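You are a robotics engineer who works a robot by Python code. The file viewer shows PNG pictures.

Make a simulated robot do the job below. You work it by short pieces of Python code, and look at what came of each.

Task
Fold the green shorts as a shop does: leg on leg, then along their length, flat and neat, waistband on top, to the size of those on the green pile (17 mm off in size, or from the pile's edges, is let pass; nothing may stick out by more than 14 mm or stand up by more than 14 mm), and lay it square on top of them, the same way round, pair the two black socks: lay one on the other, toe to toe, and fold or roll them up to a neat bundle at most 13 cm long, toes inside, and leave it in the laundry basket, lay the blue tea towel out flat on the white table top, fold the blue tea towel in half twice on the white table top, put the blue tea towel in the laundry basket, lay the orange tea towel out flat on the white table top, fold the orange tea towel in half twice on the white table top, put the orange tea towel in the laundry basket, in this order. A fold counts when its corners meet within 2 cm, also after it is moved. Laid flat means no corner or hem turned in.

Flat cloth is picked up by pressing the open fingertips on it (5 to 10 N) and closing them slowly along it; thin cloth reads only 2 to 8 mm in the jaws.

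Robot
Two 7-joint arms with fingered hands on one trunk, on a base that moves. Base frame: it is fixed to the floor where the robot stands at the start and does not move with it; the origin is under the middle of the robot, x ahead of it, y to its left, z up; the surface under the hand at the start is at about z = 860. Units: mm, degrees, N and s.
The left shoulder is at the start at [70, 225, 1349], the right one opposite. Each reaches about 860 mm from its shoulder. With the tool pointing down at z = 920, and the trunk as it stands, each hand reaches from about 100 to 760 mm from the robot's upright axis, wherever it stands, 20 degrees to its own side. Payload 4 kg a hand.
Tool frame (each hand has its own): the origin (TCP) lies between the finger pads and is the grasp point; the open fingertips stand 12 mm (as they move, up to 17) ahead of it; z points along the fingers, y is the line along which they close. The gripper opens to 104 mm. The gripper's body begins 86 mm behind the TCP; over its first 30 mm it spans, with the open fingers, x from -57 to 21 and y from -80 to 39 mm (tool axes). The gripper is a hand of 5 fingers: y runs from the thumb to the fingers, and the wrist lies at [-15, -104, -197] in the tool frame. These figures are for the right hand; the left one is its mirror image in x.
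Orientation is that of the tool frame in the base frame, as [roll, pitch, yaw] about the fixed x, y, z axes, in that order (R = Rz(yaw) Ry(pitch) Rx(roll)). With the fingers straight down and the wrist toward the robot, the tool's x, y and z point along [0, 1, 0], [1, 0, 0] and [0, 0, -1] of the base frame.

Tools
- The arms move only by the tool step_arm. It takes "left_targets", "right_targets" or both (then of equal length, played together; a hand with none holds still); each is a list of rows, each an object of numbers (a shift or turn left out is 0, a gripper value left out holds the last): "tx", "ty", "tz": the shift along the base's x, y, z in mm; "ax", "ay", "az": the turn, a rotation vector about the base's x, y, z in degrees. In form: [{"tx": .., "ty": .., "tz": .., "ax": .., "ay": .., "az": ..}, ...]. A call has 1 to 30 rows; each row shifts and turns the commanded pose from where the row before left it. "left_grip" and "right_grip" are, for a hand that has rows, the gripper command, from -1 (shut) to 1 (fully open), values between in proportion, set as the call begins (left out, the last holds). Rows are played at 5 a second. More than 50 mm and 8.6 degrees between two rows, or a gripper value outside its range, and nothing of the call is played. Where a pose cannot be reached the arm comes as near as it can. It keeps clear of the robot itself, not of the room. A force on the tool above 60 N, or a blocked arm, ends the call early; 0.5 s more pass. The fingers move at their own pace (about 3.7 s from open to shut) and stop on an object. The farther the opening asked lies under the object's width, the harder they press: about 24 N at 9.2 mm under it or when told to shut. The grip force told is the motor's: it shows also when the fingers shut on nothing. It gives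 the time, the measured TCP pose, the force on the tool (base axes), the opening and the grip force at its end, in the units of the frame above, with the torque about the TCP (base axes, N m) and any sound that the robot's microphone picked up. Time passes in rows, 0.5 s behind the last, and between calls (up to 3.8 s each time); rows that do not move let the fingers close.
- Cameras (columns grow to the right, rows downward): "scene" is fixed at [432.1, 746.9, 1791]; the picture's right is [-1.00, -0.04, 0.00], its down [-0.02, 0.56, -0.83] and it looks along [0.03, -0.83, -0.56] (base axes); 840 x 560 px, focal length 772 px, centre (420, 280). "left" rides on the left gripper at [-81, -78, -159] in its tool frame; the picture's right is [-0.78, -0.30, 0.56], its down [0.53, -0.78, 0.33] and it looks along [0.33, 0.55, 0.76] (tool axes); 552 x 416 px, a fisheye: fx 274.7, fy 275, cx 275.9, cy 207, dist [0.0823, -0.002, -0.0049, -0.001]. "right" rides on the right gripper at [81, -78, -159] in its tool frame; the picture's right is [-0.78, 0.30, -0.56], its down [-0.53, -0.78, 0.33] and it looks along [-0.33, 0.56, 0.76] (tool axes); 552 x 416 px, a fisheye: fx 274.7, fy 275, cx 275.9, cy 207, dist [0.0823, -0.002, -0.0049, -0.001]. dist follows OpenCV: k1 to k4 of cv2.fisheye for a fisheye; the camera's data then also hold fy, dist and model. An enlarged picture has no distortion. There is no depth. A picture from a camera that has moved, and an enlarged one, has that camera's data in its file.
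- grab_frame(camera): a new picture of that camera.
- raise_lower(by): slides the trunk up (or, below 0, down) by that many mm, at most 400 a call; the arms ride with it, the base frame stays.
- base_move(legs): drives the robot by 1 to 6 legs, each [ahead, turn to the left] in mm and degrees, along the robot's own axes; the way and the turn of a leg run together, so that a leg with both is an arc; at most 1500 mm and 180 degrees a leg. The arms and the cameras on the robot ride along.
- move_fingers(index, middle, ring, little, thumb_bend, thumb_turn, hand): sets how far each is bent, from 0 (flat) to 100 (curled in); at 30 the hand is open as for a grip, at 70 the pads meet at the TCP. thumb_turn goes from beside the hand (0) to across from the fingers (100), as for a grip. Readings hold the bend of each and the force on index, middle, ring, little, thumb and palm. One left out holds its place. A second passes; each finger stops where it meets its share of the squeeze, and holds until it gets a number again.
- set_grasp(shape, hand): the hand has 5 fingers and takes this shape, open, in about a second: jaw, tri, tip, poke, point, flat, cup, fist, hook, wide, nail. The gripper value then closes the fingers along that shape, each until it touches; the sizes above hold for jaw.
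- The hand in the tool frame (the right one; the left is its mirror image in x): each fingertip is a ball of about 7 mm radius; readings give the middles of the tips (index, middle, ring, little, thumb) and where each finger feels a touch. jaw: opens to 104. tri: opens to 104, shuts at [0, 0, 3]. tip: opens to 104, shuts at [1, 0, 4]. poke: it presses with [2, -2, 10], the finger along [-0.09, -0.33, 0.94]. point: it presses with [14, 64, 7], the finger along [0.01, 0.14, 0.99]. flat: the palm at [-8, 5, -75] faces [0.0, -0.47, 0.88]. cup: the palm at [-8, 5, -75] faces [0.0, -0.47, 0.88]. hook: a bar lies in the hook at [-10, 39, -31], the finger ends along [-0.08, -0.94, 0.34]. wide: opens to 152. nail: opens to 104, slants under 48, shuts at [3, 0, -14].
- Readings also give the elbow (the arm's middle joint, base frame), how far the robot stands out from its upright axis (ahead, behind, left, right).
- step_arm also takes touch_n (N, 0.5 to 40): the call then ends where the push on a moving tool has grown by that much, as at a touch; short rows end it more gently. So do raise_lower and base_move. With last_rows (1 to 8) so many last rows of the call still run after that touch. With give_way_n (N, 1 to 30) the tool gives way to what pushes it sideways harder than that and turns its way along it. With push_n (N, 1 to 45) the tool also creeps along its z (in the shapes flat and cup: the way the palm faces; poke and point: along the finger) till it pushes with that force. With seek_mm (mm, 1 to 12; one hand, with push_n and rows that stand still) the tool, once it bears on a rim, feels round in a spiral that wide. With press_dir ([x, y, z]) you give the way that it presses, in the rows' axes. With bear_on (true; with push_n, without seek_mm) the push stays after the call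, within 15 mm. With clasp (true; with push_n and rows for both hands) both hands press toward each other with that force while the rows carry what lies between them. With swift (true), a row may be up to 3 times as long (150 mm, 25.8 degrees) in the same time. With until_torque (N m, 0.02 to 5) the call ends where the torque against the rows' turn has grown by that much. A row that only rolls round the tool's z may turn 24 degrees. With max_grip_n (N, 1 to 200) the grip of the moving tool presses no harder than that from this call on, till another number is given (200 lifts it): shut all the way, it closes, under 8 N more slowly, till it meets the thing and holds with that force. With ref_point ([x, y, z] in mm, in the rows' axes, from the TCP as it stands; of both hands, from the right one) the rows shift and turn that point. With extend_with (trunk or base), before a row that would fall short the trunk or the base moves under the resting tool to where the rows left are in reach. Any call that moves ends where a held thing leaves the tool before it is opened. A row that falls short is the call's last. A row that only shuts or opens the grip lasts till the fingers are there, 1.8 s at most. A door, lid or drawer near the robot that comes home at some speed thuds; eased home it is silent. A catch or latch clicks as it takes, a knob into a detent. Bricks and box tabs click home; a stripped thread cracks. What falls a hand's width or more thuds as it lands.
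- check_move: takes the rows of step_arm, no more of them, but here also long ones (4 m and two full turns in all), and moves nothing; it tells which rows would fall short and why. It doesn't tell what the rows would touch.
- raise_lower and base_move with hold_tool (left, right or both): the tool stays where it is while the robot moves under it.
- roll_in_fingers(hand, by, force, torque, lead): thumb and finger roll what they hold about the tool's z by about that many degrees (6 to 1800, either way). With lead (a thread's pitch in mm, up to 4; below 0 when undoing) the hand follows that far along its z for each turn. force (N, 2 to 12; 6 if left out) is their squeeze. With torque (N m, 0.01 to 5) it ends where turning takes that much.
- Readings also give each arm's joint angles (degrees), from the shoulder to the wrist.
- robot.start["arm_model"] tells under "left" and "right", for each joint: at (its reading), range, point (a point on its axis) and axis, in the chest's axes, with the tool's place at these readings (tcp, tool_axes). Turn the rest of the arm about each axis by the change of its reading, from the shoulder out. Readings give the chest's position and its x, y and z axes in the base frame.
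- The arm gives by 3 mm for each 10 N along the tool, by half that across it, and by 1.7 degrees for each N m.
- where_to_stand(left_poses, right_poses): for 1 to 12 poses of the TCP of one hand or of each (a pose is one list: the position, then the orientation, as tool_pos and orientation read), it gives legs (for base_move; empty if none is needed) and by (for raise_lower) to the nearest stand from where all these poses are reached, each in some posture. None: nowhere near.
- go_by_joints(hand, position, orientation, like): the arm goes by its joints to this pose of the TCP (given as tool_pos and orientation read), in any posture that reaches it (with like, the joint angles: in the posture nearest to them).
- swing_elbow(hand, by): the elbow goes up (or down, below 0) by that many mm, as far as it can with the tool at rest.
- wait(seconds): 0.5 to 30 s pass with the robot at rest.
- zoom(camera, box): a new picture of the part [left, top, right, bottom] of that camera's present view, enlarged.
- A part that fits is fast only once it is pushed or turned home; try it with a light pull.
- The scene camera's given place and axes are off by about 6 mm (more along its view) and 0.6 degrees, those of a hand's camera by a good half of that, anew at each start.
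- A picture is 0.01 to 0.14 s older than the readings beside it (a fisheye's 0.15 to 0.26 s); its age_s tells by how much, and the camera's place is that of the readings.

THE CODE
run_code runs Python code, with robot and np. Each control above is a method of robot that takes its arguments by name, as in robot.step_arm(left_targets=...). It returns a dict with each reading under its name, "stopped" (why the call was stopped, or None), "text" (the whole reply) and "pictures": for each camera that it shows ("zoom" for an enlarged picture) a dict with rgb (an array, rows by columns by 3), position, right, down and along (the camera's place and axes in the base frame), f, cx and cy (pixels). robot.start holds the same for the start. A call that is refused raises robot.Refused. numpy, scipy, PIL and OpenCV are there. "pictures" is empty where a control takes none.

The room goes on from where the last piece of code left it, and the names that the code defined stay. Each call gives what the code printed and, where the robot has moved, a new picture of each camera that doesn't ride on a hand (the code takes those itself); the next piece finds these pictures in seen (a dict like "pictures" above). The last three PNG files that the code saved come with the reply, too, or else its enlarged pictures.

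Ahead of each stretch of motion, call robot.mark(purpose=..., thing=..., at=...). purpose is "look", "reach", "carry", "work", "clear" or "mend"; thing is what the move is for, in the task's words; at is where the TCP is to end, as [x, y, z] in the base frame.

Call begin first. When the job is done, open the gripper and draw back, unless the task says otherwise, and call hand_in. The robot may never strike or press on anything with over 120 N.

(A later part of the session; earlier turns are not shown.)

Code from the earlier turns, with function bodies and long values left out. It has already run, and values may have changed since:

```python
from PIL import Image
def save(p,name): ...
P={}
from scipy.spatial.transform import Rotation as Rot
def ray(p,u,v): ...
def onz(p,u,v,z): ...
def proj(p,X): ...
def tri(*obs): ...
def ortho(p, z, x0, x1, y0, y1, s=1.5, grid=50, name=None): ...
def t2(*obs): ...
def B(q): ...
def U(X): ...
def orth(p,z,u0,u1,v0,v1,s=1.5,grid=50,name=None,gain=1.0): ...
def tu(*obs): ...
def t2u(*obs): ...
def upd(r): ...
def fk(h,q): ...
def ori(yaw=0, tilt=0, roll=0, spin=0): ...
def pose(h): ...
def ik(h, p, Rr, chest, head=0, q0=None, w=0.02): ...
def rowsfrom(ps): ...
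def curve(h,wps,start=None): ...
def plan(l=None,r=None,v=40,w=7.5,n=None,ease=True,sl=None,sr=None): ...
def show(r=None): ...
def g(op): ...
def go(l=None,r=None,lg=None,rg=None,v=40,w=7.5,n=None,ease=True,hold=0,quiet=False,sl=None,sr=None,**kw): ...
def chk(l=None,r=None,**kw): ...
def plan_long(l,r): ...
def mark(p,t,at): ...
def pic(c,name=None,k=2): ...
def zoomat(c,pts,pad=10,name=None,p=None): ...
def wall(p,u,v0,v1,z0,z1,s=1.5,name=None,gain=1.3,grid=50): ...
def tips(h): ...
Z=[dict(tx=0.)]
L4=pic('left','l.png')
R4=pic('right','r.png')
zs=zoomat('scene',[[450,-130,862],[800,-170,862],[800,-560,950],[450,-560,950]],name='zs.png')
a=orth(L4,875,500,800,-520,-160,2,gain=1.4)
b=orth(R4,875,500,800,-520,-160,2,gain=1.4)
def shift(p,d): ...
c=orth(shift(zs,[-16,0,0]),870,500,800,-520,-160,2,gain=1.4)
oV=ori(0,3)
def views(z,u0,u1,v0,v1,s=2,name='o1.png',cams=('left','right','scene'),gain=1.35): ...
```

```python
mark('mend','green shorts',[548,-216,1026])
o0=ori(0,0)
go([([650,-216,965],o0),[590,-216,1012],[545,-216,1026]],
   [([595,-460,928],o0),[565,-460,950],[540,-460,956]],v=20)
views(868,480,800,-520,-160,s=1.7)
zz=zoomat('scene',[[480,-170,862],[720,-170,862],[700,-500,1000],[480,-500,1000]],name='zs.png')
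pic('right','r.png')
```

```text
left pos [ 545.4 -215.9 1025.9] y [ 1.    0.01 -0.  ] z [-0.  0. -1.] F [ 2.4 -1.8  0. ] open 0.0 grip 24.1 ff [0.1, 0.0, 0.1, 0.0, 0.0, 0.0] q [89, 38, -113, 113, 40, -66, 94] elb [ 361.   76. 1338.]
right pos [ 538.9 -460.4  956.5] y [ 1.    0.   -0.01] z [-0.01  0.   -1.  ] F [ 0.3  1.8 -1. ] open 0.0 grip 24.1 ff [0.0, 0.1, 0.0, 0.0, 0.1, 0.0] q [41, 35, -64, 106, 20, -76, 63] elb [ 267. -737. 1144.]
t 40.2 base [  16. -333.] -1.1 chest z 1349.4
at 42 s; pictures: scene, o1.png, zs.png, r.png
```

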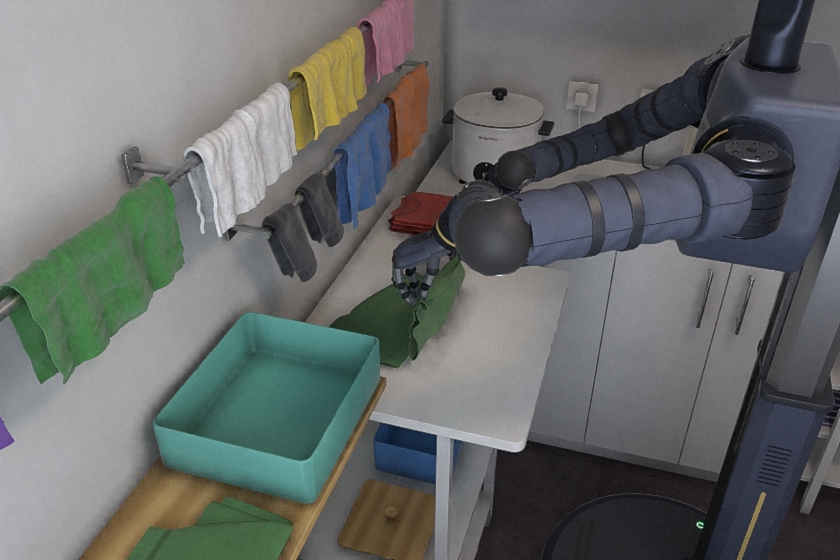

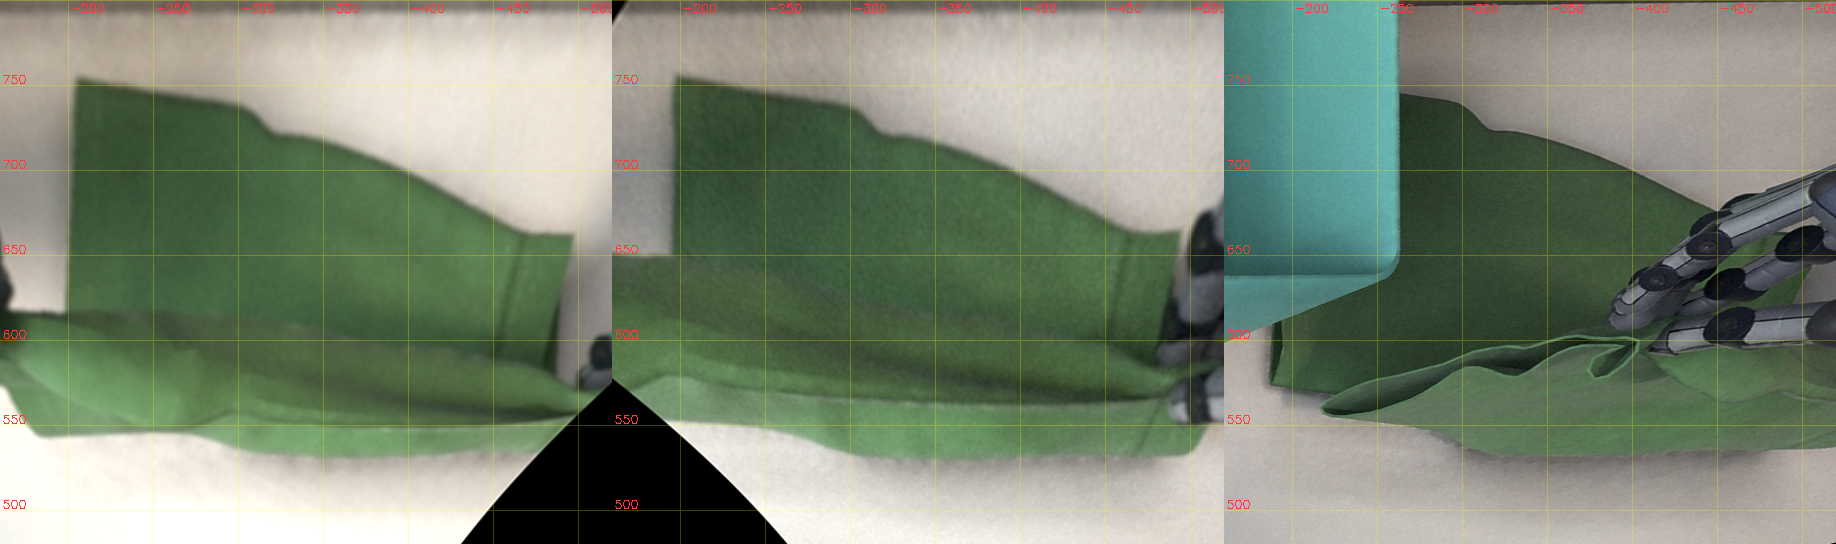

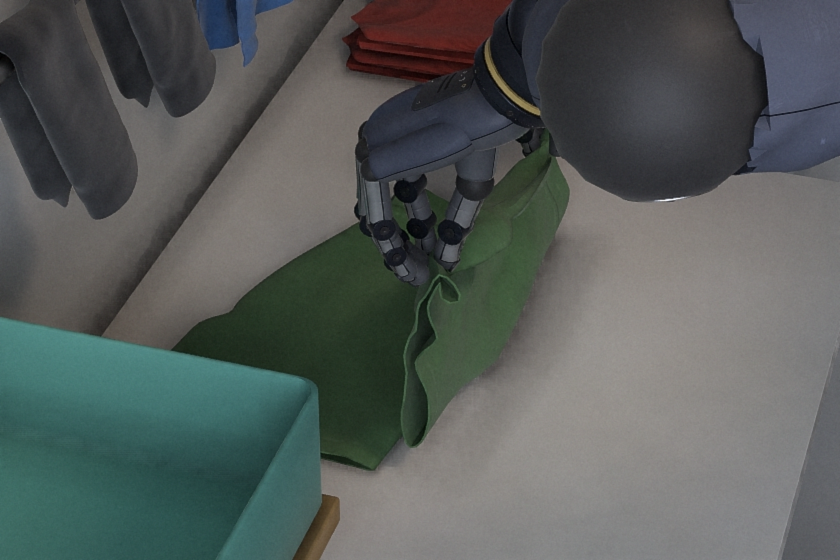

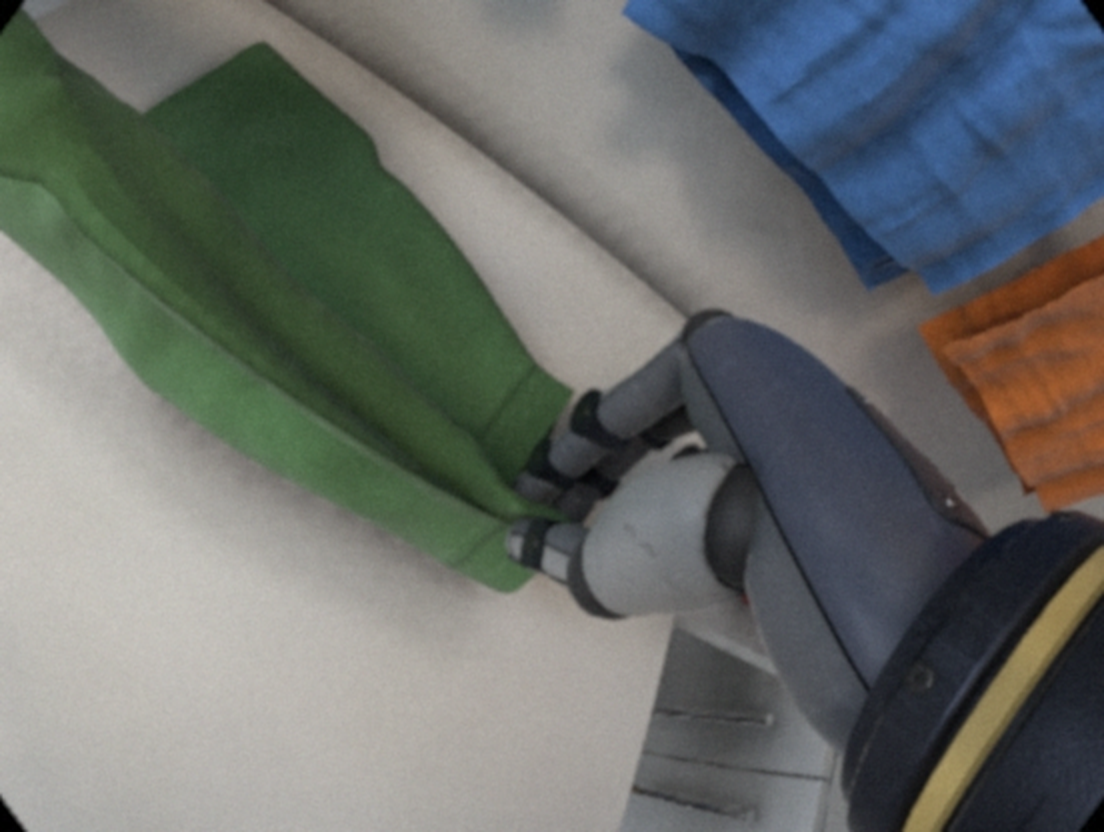

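```python
mark('work','green shorts',[696,-217,895])
go([[571,-216,1010],[612,-216,976],[658,-217,931],[696,-217,895]],
   [[552,-460,946],[570,-460,930],[590,-460,911],[607,-460,895]],v=14)
views(875,500,800,-520,-160,s=1.7)
zz=zoomat('scene',[[500,-170,862],[720,-170,862],[700,-420,900],[500,-420,862]],name='zs.png')
```

```text
left pos [ 696.4 -217.6  893.9] y [ 1.  0. -0.] z [-0. -0. -1.] F [-1.8 -2.8  2.2] open 0.0 grip 24.3 ff [0.1, 0.0, 0.1, 0.0, 0.0, 0.0] q [75, 18, -114, 60, 48, -38, 76] elb [ 394.  -30. 1257.]
right pos [ 607.7 -458.8  895.5] y [ 1.    0.   -0.01] z [-0.01  0.01 -1.  ] F [ 1.7  4.1 -0.3] open 0.0 grip 24.2 ff [0.0, 0.1, 0.0, 0.0, 0.1, 0.0] q [44, 27, -66, 84, 20, -62, 58] elb [ 290. -696. 1135.]
t 45.3 base [  16. -333.] -1.1 chest z 1348.9
at 45 s; pictures: scene, o1.png, zs.png
```

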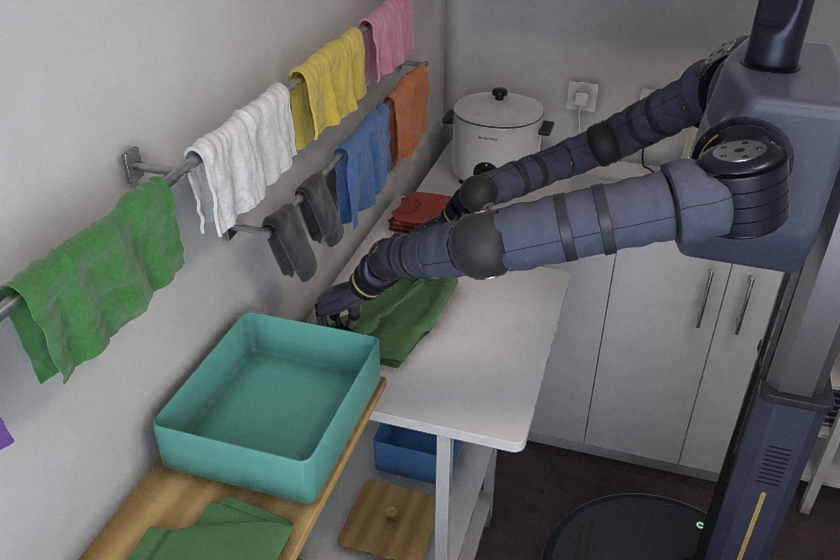

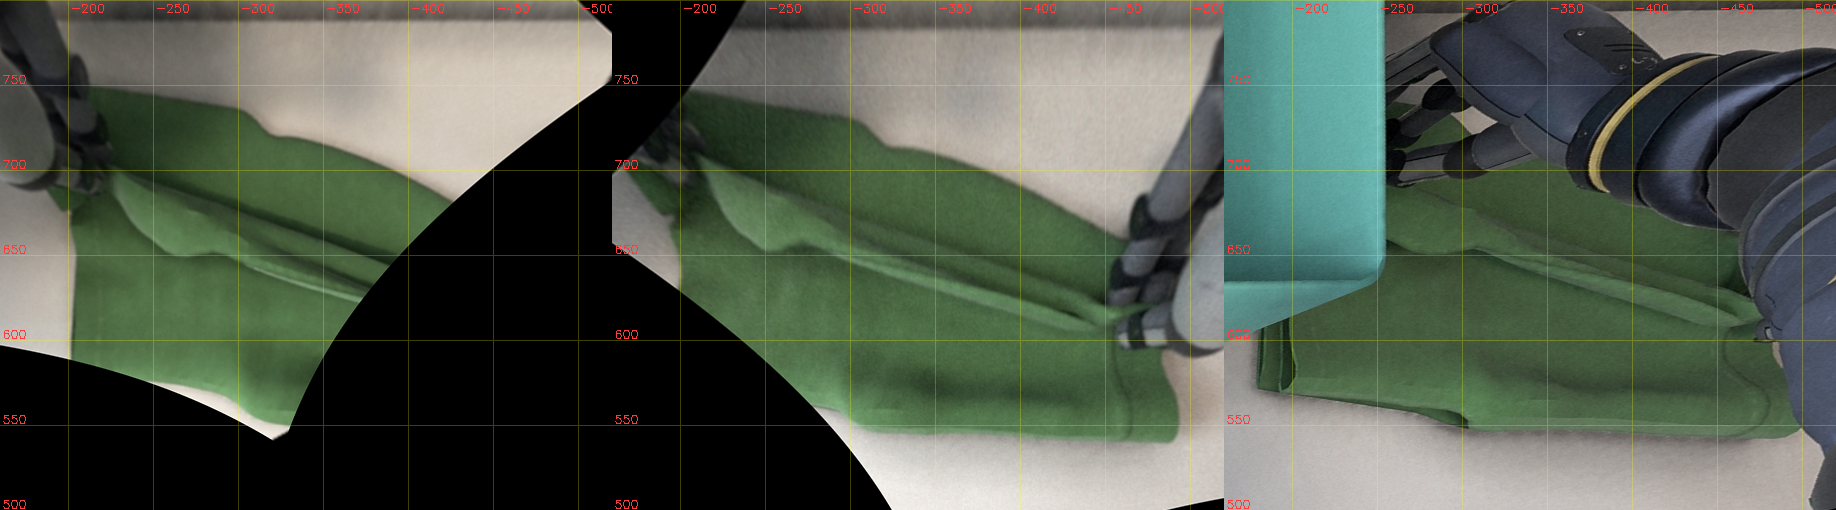

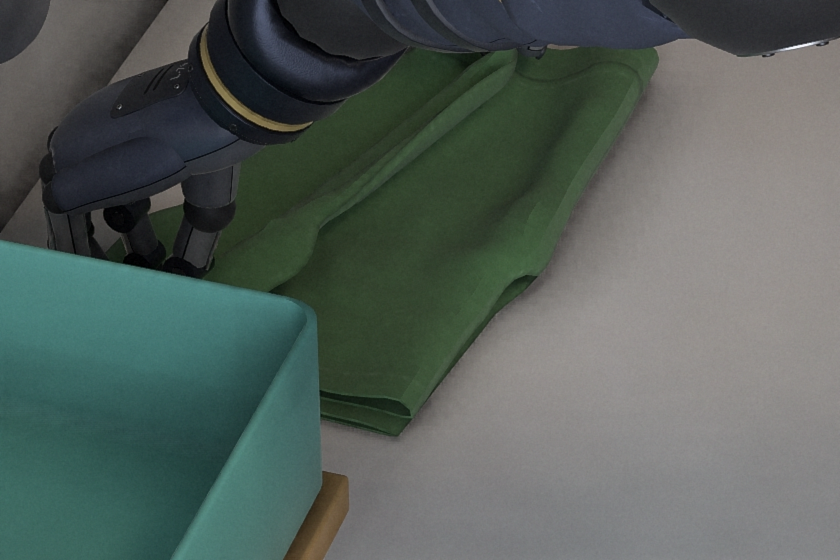

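```python
mark('clear','green shorts',[715,-217,945])
go([[712,-217,893]],[[623,-460,895]],lg=g(28),rg=g(28),n=5,ease=False,quiet=True)
go([([733,-217,896],ori(0,6)),([728,-217,925],ori(0,10)),([690,-217,965],ori(0,10))],
   [([655,-460,898],ori(0,4)),([662,-460,925],ori(0,6)),([640,-470,965],ori(0,6))],v=14)
views(875,500,800,-520,-160,s=1.7)
zz=zoomat('scene',[[500,-170,862],[760,-170,862],[720,-500,900],[500,-500,862]],name='zs.png')
pic('right','r.png')
```

```text
left pos [ 689.6 -217.1  964.5] y [ 0.99 -0.    0.17] z [ 0.17  0.   -0.99] F [ 1.3 -0.1 -0.1] open 28.6 grip 0.1 ff [0.0, 0.0, 0.0, 0.0, 0.1, 0.0] q [80, 26, -113, 79, 30, -47, 91] elb [ 388.   14. 1291.]
right pos [ 639.4 -469.2  965.7] y [0.99 0.   0.11] z [ 0.11  0.   -0.99] F [ 0.1  2.1 -0.1] open 29.1 grip 0.0 ff [0.0, 0.0, 0.0, 0.0, 0.1, 0.1] q [48, 29, -64, 89, 19, -64, 57] elb [ 301. -709. 1156.]
t 49.3 base [  16. -333.] -1.1 chest z 1349.4
at 49 s; pictures: scene, o1.png, zs.png, r.png
```

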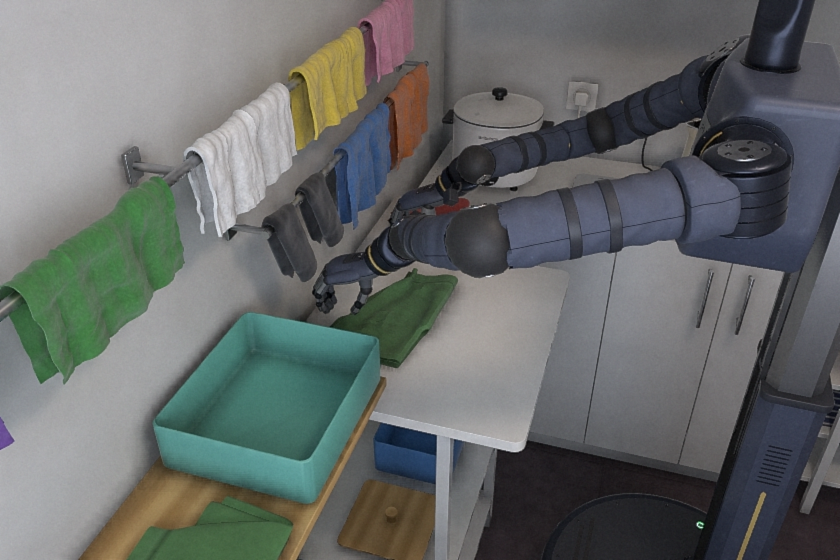

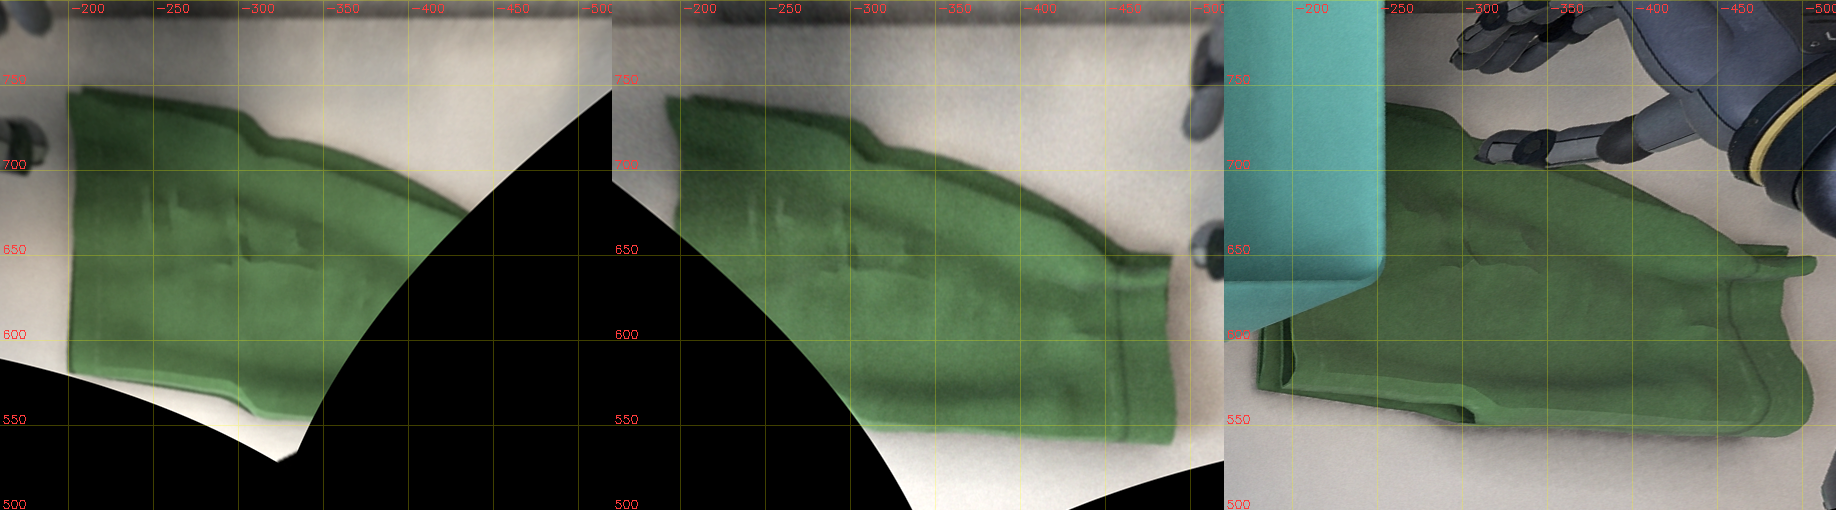

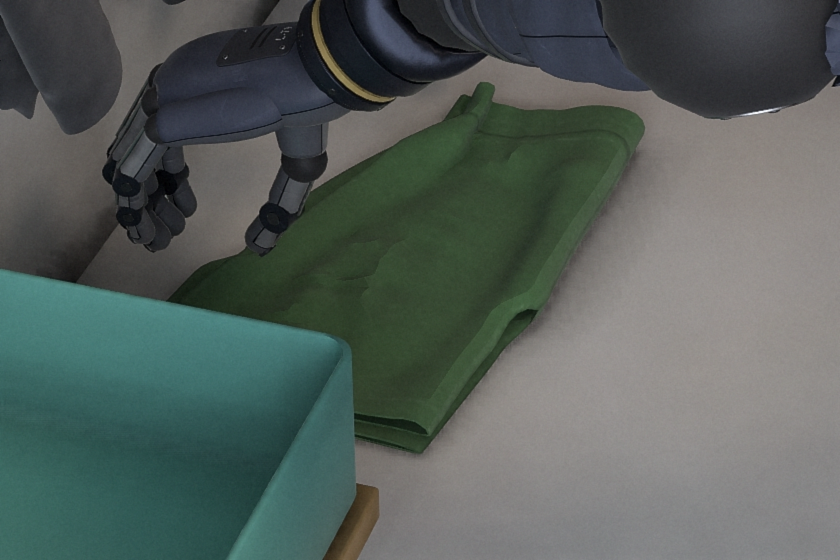

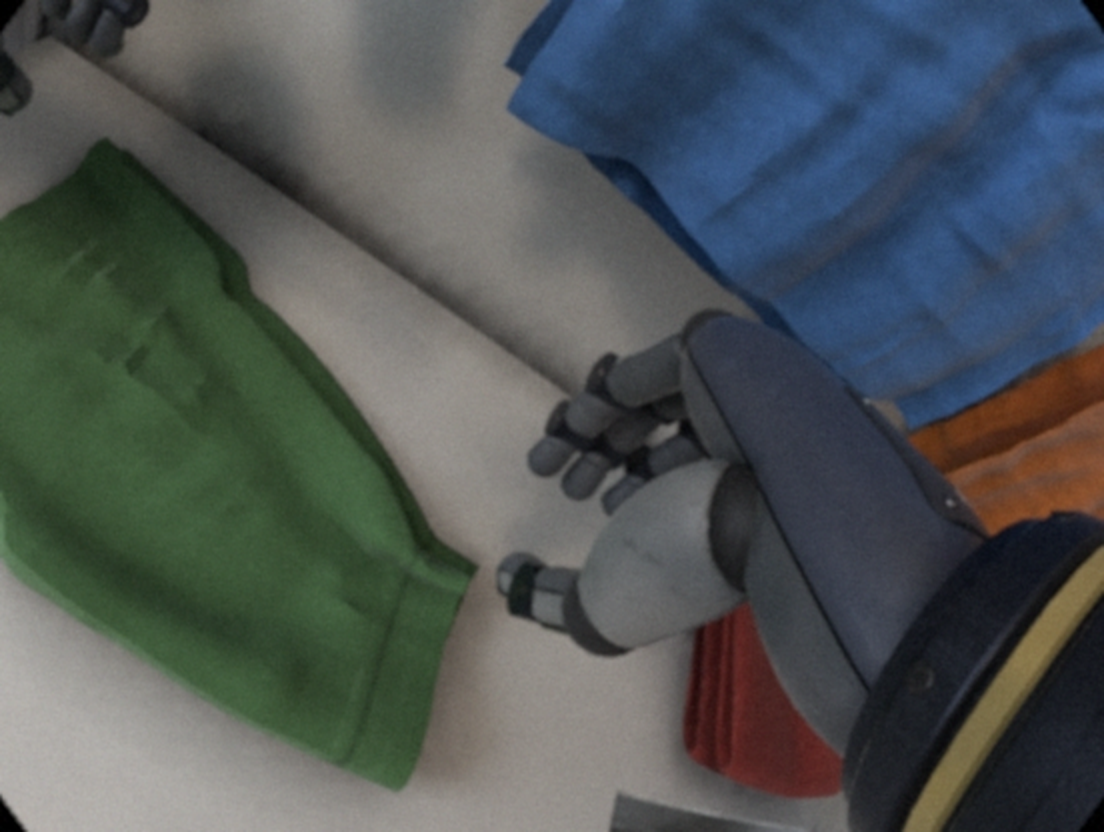

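```python
za=zoomat('scene',[[540,-430,862],[690,-430,862],[690,-500,900],[540,-500,900]],name='zs.png')
zb=zoomat('right',[[530,-430,862],[670,-430,862],[670,-500,900],[530,-500,900]],name='r.png')
```

```text
at 49 s; pictures: zs.png, r.png
```

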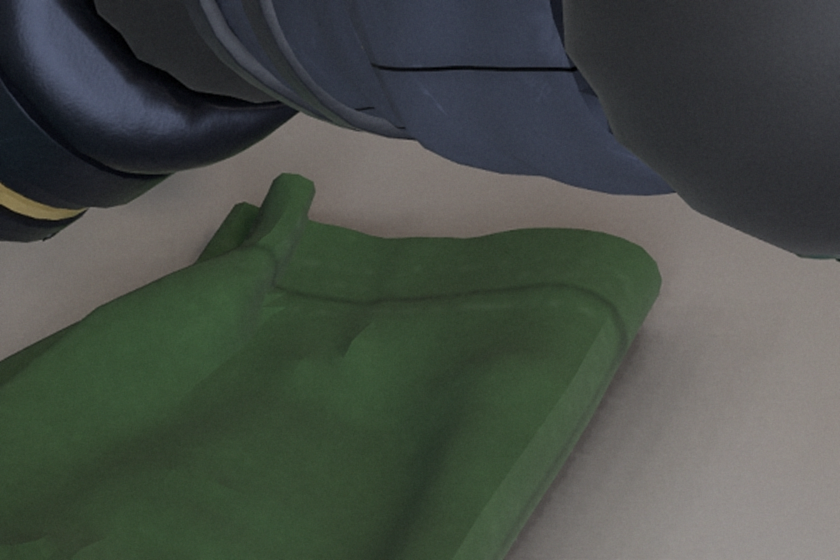

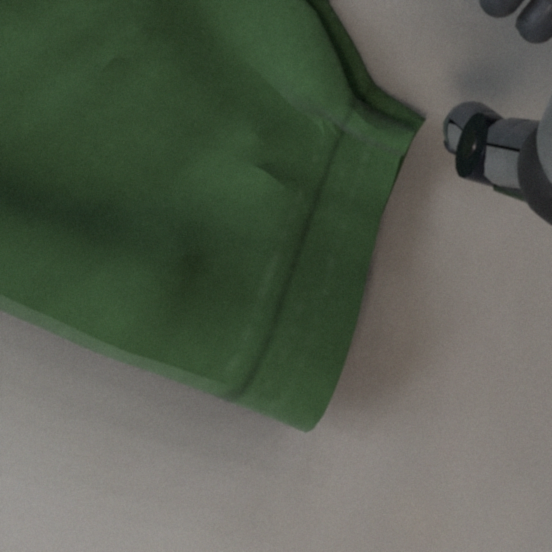

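```python
mark('work','green shorts',[596,-465,880])
go([([660,-232,950],ori(0,4)),([648,-238,925],o0)],[([604,-466,925],o0),[596,-465,888]],lg=g(100),v=25,quiet=True)
r=upd(robot.step_arm(right_targets=Z*3,push_n=2.5)); show(r)
r=upd(robot.step_arm(right_targets=Z*9,push_n=3,right_grip=g(84))); show(r)
r=upd(robot.step_arm(right_targets=Z*4,push_n=10)); show(r)
print(tips('right'))
zz=zoomat('scene',[[500,-170,862],[760,-170,862],[720,-500,900],[500,-500,862]],name='zs.png')
pic('right','r.png')
```

```text
left pos [ 648.1 -237.7  925.2] y [ 1. -0.  0.] z [ 0.   -0.01 -1.  ] F [-0.1  0.2  1.6] open 95.8 grip 0.1 ff [0.1, 0.1, 0.1, 0.0, 0.1, 0.1] q [79, 24, -114, 78, 40, -48, 87] elb [ 391.   -0. 1280.]
right pos [ 596.8 -465.   885.2] y [ 1. -0.  0.] z [-0. -0. -1.] F [-0.   1.1  0.8] open 29.1 grip 0.1 ff [0.0, 0.0, 0.0, 0.0, 0.1, 0.1] q [42, 28, -67, 85, 18, -61, 60] elb [ 282. -702. 1132.]
t 51.6 base [  16. -333.] -1.1 chest z 1348.9
left pos [ 647.9 -237.8  925.3] y [ 1. -0.  0.] z [ 0.   -0.01 -1.  ] F [-0.   0.1  1.6] open 95.8 grip 0.1 ff [0.0, 0.1, 0.0, 0.0, 0.0, 0.0] q [79, 24, -114, 78, 40, -48, 87] elb [ 391.   -0. 1279.]
right pos [ 596.  -464.9  878.3] y [ 1. -0. -0.] z [-0. -0. -1.] F [-0.3  0.6  2.3] open 83.5 grip 0.0 ff [0.0, 0.0, 0.1, 0.1, 0.0, 0.0] q [42, 28, -67, 84, 17, -61, 60] elb [ 280. -701. 1129.]
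t 54.5 base [  16. -333.] -1.1 chest z 1349.0
left pos [ 647.1 -237.7  925.8] y [ 1. -0.  0.] z [ 0.   -0.01 -1.  ] F [-0.   0.1  1.6] open 95.8 grip 0.1 ff [0.0, 0.1, 0.0, 0.1, 0.1, 0.0] q [78, 23, -114, 78, 40, -48, 87] elb [ 3.920e+02 -1.000e+00  1.279e+03]
right pos [ 597.1 -465.3  875. ] y [ 1.   -0.    0.01] z [ 0.01 -0.   -1.  ] F [-2.2  0.5  8.3] open 81.4 grip 0.0 ff [0.0, 0.0, 0.0, 0.0, 0.0, 0.1] q [41, 28, -67, 83, 16, -60, 60] elb [ 279. -700. 1127.]
t 55.8 base [  16. -333.] -1.1 chest z 1349.0
[[ 645.  -458.8  872. ]
 [ 646.1 -476.1  871.6]
 [ 645.8 -492.1  876.1]
 [ 645.  -509.2  890.4]
 [ 546.9 -465.2  870.7]]
at 56 s; pictures: scene, zs.png, r.png
```

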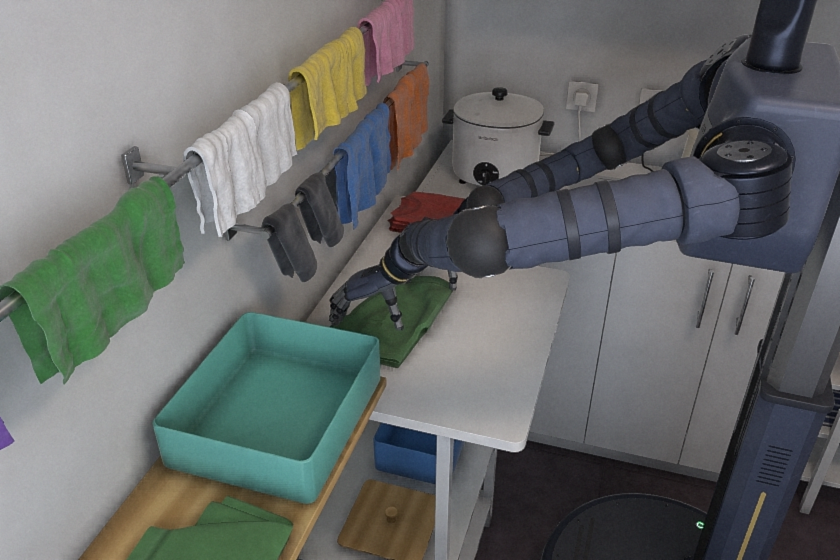

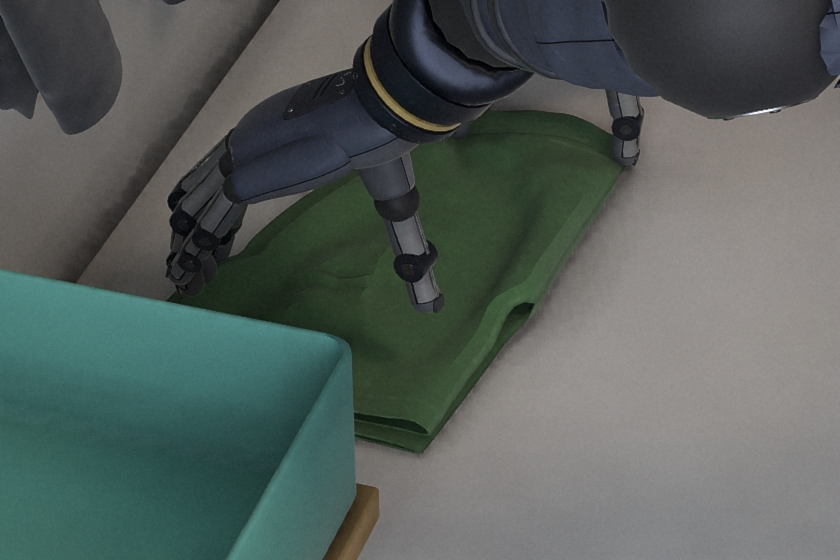

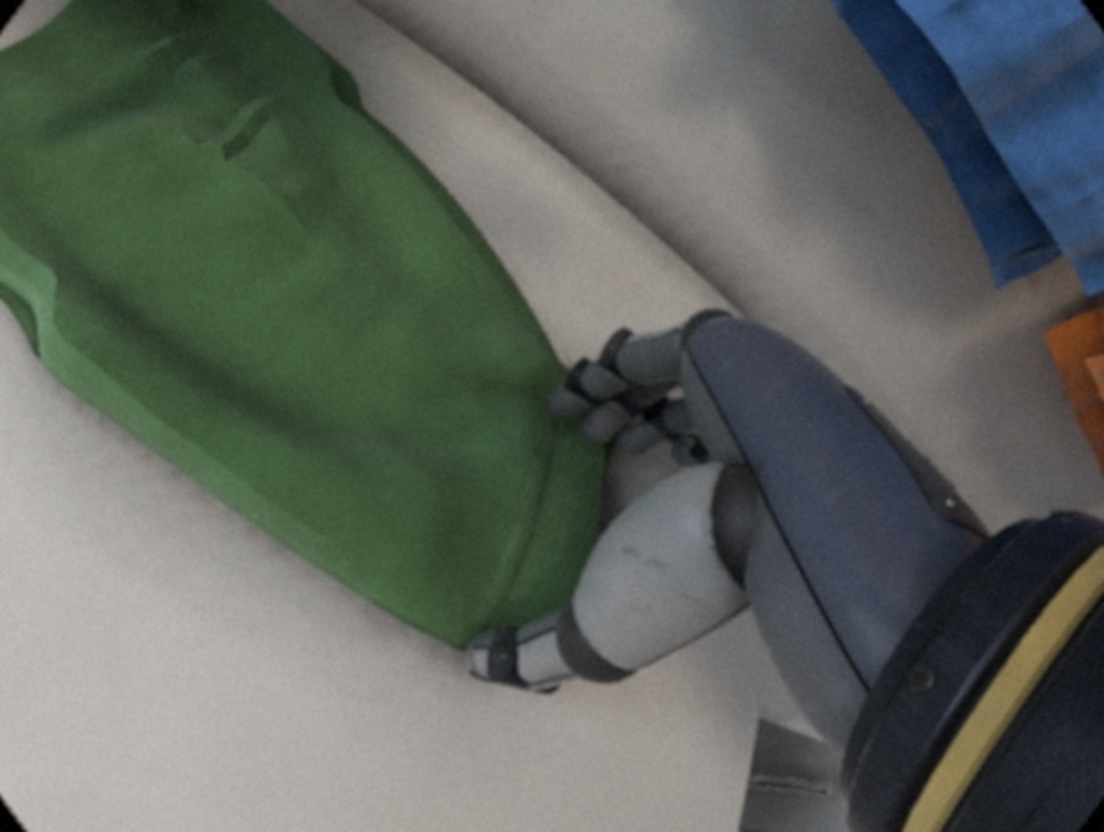

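```python
mark('reach','green shorts',[600,-392,915])
def rot_about(p,c,deg):
    p=np.array(p,float); c=np.array([c[0],c[1],0.]); return c+Rot.from_euler('z',deg,degrees=True).apply(p-c)
C=(537,-232)
def swing(p,y0,degs): return [(rot_about(p,C,d),ori(y0+d)) for d in degs]
go(None,[([597,-462,905],ori(5)),([600,-420,925],ori(50)),([600,-392,915],ori(90))],v=30,w=8,rg=g(70))
views(875,500,800,-520,-160,s=1.7)
zz=zoomat('scene',[[500,-170,862],[760,-170,862],[720,-500,900],[500,-500,862]],name='zs.png')
degs=np.linspace(0,-90,7)
chk(swing([648,-238,878],0,degs),swing([600,-392,878],90,degs))
```

```text
left pos [ 648.2 -237.9  925.1] y [ 1. -0.  0.] z [ 0.   -0.01 -1.  ] F [-0.1 -0.4  1.1] open 95.8 grip 0.0 ff [0.0, 0.0, 0.1, 0.0, 0.0, 0.0] q [79, 24, -114, 78, 40, -48, 87] elb [ 391.   -0. 1279.]
right pos [ 598.9 -391.1  911.3] y [-0.    1.   -0.01] z [-0.   -0.01 -1.  ] F [0.8 0.8 0.4] open 69.8 grip 0.1 ff [0.0, 0.0, 0.1, 0.0, 0.0, 0.0] q [58, 17, -72, 53, 96, -61, -70] elb [ 352. -643. 1184.]
t 58.9 base [  16. -333.] -1.1 chest z 1348.9
every row is in reach
left fingertips at the last pose, as now bent (base frame): [[399.0, -526.0, 875.0], [415.0, -530.0, 874.0], [431.0, -535.0, 878.0], [447.0, -537.0, 896.0], [435.0, -417.0, 876.0]]
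right fingertips at the last pose, as now bent (base frame): [[326.0, -392.0, 873.0], [322.0, -408.0, 873.0], [317.0, -423.0, 877.0], [313.0, -437.0, 889.0], [243.0, -374.0, 875.0]]
at 59 s; pictures: scene, o1.png, zs.png
```

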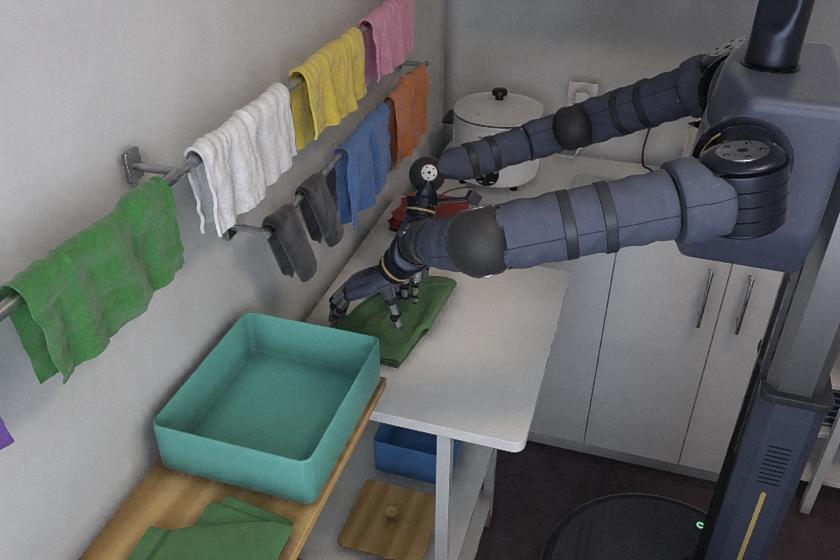

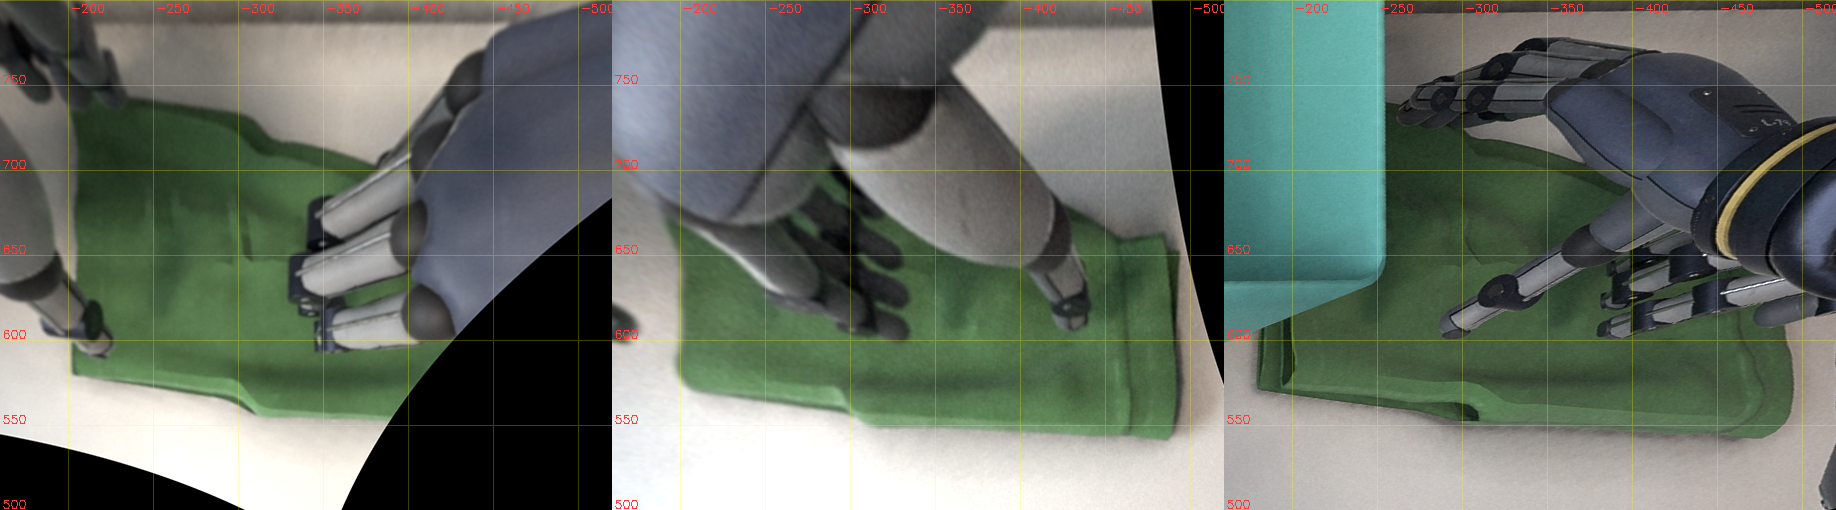

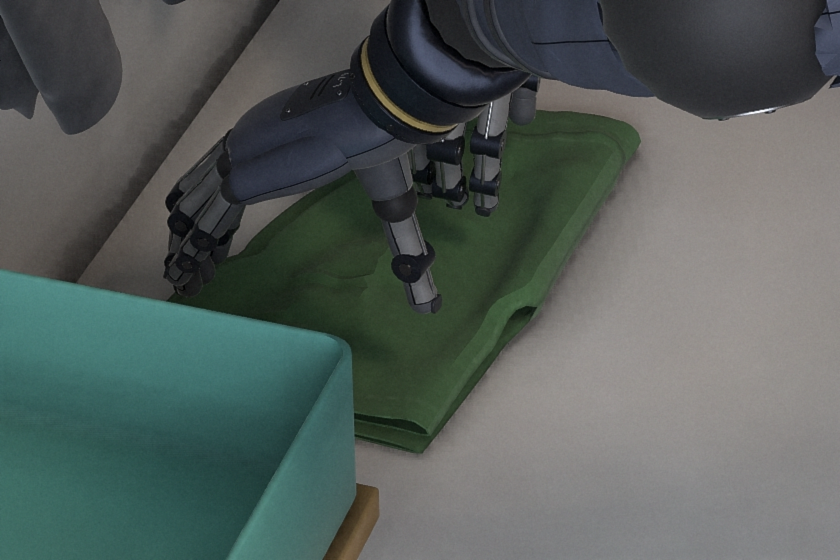

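```python
mark('work','green shorts',[377,-295,876])
go([[648,-238,878]],[[600,-392,878]],v=20,quiet=True)
r=upd(robot.step_arm(left_targets=Z*4,right_targets=Z*4,push_n=4)); show(r)
pl,pr=pose('left')[0],pose('right')[0]
degs=np.linspace(0,-90,10)[1:]
go(swing(pl,0,degs),swing(pr,90,degs),w=5.5,push_n=4)
views(870,260,620,-480,-180,s=2)
zz=zoomat('scene',[[280,-170,862],[620,-170,862],[620,-500,900],[280,-500,862]],name='zs.png')
```

```text
left pos [ 648.  -238.5  877. ] y [ 1. -0.  0.] z [ 0.   -0.01 -1.  ] F [ 0.5 -0.1  2.3] open 95.8 grip 0.1 ff [0.0, 0.0, 0.0, 0.0, 0.1, 0.1] q [72, 21, -114, 71, 36, -44, 88] elb [ 387.  -16. 1246.]
right pos [ 600.3 -392.5  875.1] y [ 0.    1.   -0.01] z [-0.   -0.01 -1.  ] F [0.  0.6 3.4] open 69.9 grip 0.1 ff [0.0, 0.0, 0.0, 0.1, 0.1, 0.1] q [56, 13, -70, 45, 96, -60, -76] elb [ 349. -622. 1171.]
t 61.3 base [  16. -333.] -1.1 chest z 1348.9
left pos [ 597.8 -325.4  874.7] y [ 0.59 -0.81  0.01] z [ 0.01 -0.   -1.  ] F [ 1.2 -0.2  3.8] open 95.0 grip 0.1 ff [0.1, 0.0, 0.1, 0.0, 0.0, 0.0] q [87, 6, -147, 69, 78, 1, 36] elb [ 415.  -91. 1315.]
right pos [ 441.1 -375.9  874.7] y [0.83 0.56 0.  ] z [ 0.  0. -1.] F [3.9 0.7 4. ] open 69.6 grip 0.1 ff [0.0, 0.0, 0.0, 0.1, 0.0, 0.1] q [27, 31, -67, 107, 16, -57, 35] elb [ 214. -719. 1093.]
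t 64.0 base [  16. -333.] -1.1 chest z 1348.8
at 65 s; pictures: scene, o1.png, zs.png
```

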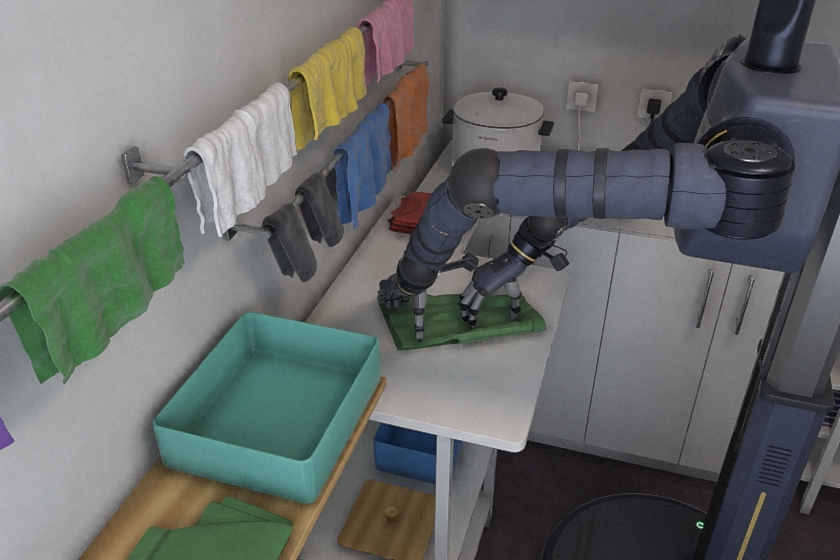

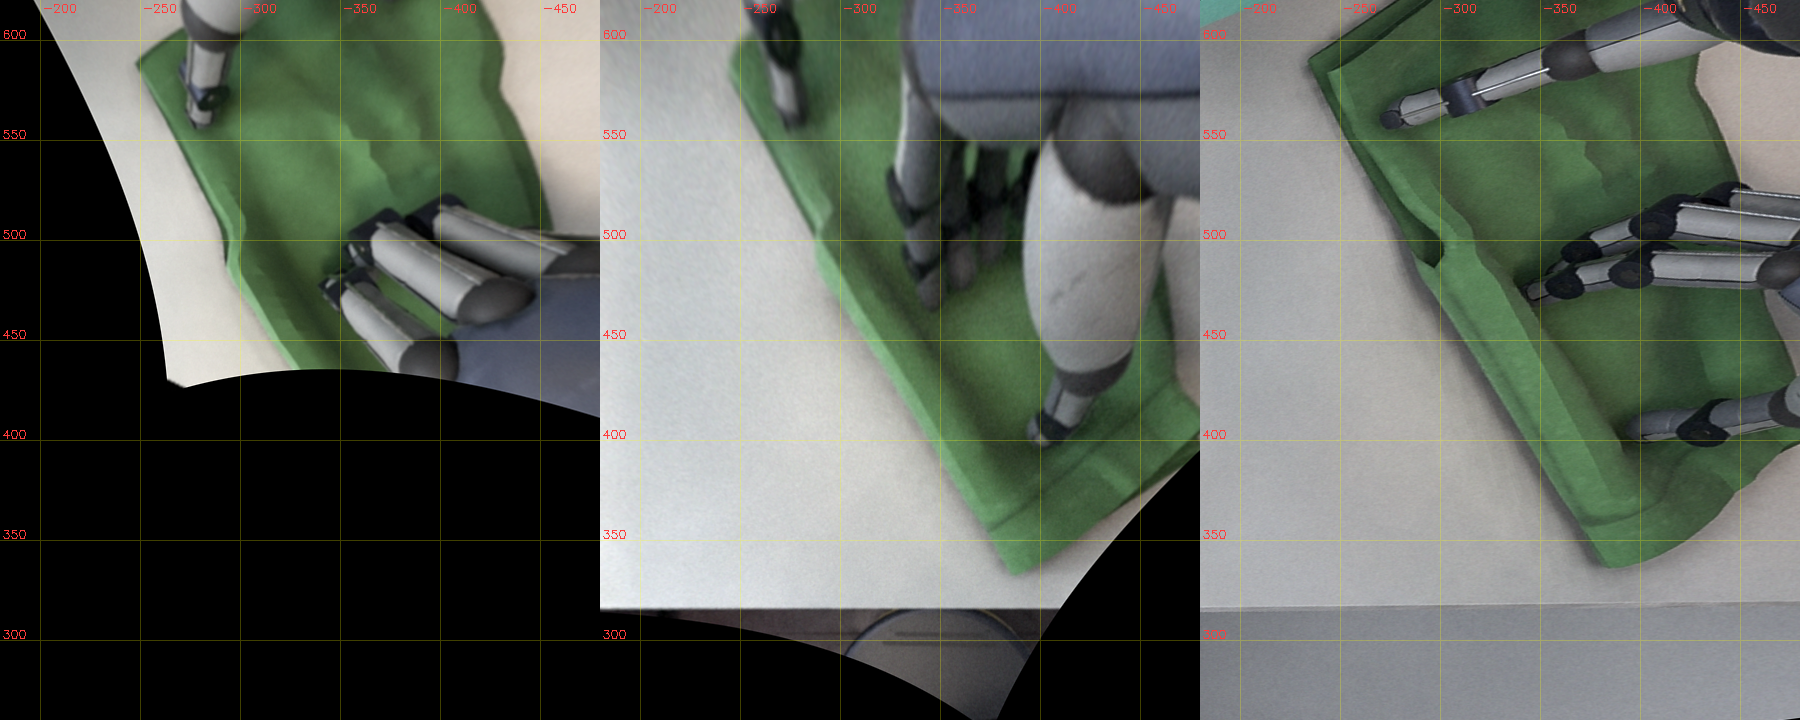

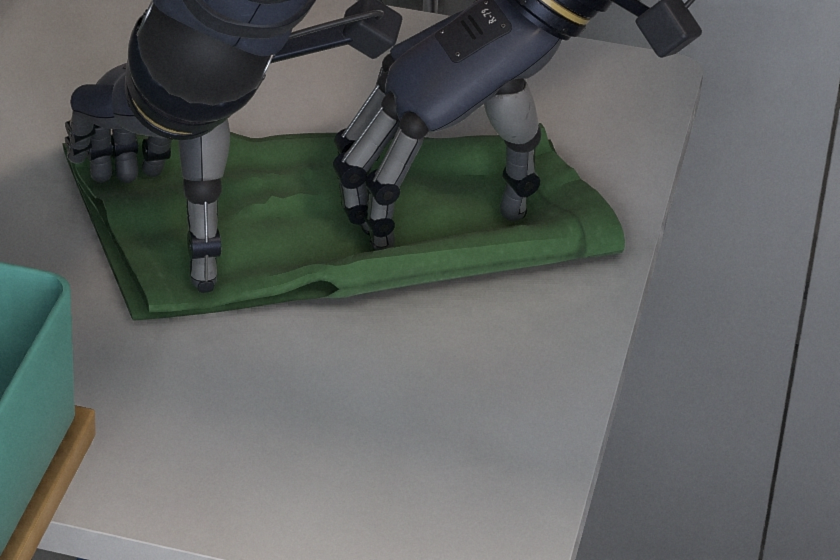

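```python
degs=np.linspace(-54,-90,5)[1:]
chk(swing(pl,0,degs),swing(pr,90,np.linspace(-56,-90,5)[1:]))
ch=[16,-333,1349]
for q0 in ([87,6,-147,69,78,1,36],[70,30,-100,75,120,-20,-40],[70,30,-100,75,-60,20,140]):
  for d in(-54,-72,-90):
    print(d,ik('left',rot_about(pl,C,d),ori(d),ch,-1.1,q0=q0))
```

```text
every row is in reach
left fingertips at the last pose, as now bent (base frame): [[398.0, -525.0, 872.0], [414.0, -530.0, 871.0], [430.0, -534.0, 875.0], [446.0, -536.0, 893.0], [434.0, -416.0, 874.0]]
right fingertips at the last pose, as now bent (base frame): [[324.0, -390.0, 867.0], [320.0, -406.0, 868.0], [316.0, -421.0, 872.0], [311.0, -436.0, 884.0], [241.0, -373.0, 869.0]]
-54 (array([  85.,   10., -141.,   70.,   90.,   -4.,   18.]), np.float64(0.1), array([ 416.,  -73., 1306.]))
-72 (array([  86.,    8., -144.,   70.,    7.,   11.,   91.]), np.float64(0.1), array([ 418.,  -84., 1313.]))
-90 (array([  86.,    7., -144.,   70.,    3.,   21.,   80.]), np.float64(0.0), array([ 418.,  -86., 1313.]))
-54 (array([  67.,   21., -105.,   70.,   73.,  -25.,    5.]), np.float64(0.0), array([ 382.,  -16., 1223.]))
-72 (array([  73.,   18., -116.,   70.,  107.,  -21.,  -33.]), np.float64(0.0), array([ 395.,  -29., 1249.]))
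-90 (array([  69.,   20., -107.,   70.,  113.,  -34.,  -57.]), np.float64(0.0), array([ 385.,  -21., 1228.]))
-54 (array([  86.,    8., -144.,   69.,  -58.,    2.,  169.]), np.float64(1.8), array([ 418.,  -82., 1312.]))
-72 (array([  73.,   18., -116.,   70.,  -73.,   21.,  147.]), np.float64(0.0), array([ 395.,  -29., 1249.]))
-90 (array([  69.,   20., -107.,   70.,  -67.,   34.,  123.]), np.float64(0.0), array([ 385.,  -21., 1228.]))
at 65 s; pictures: scene
```

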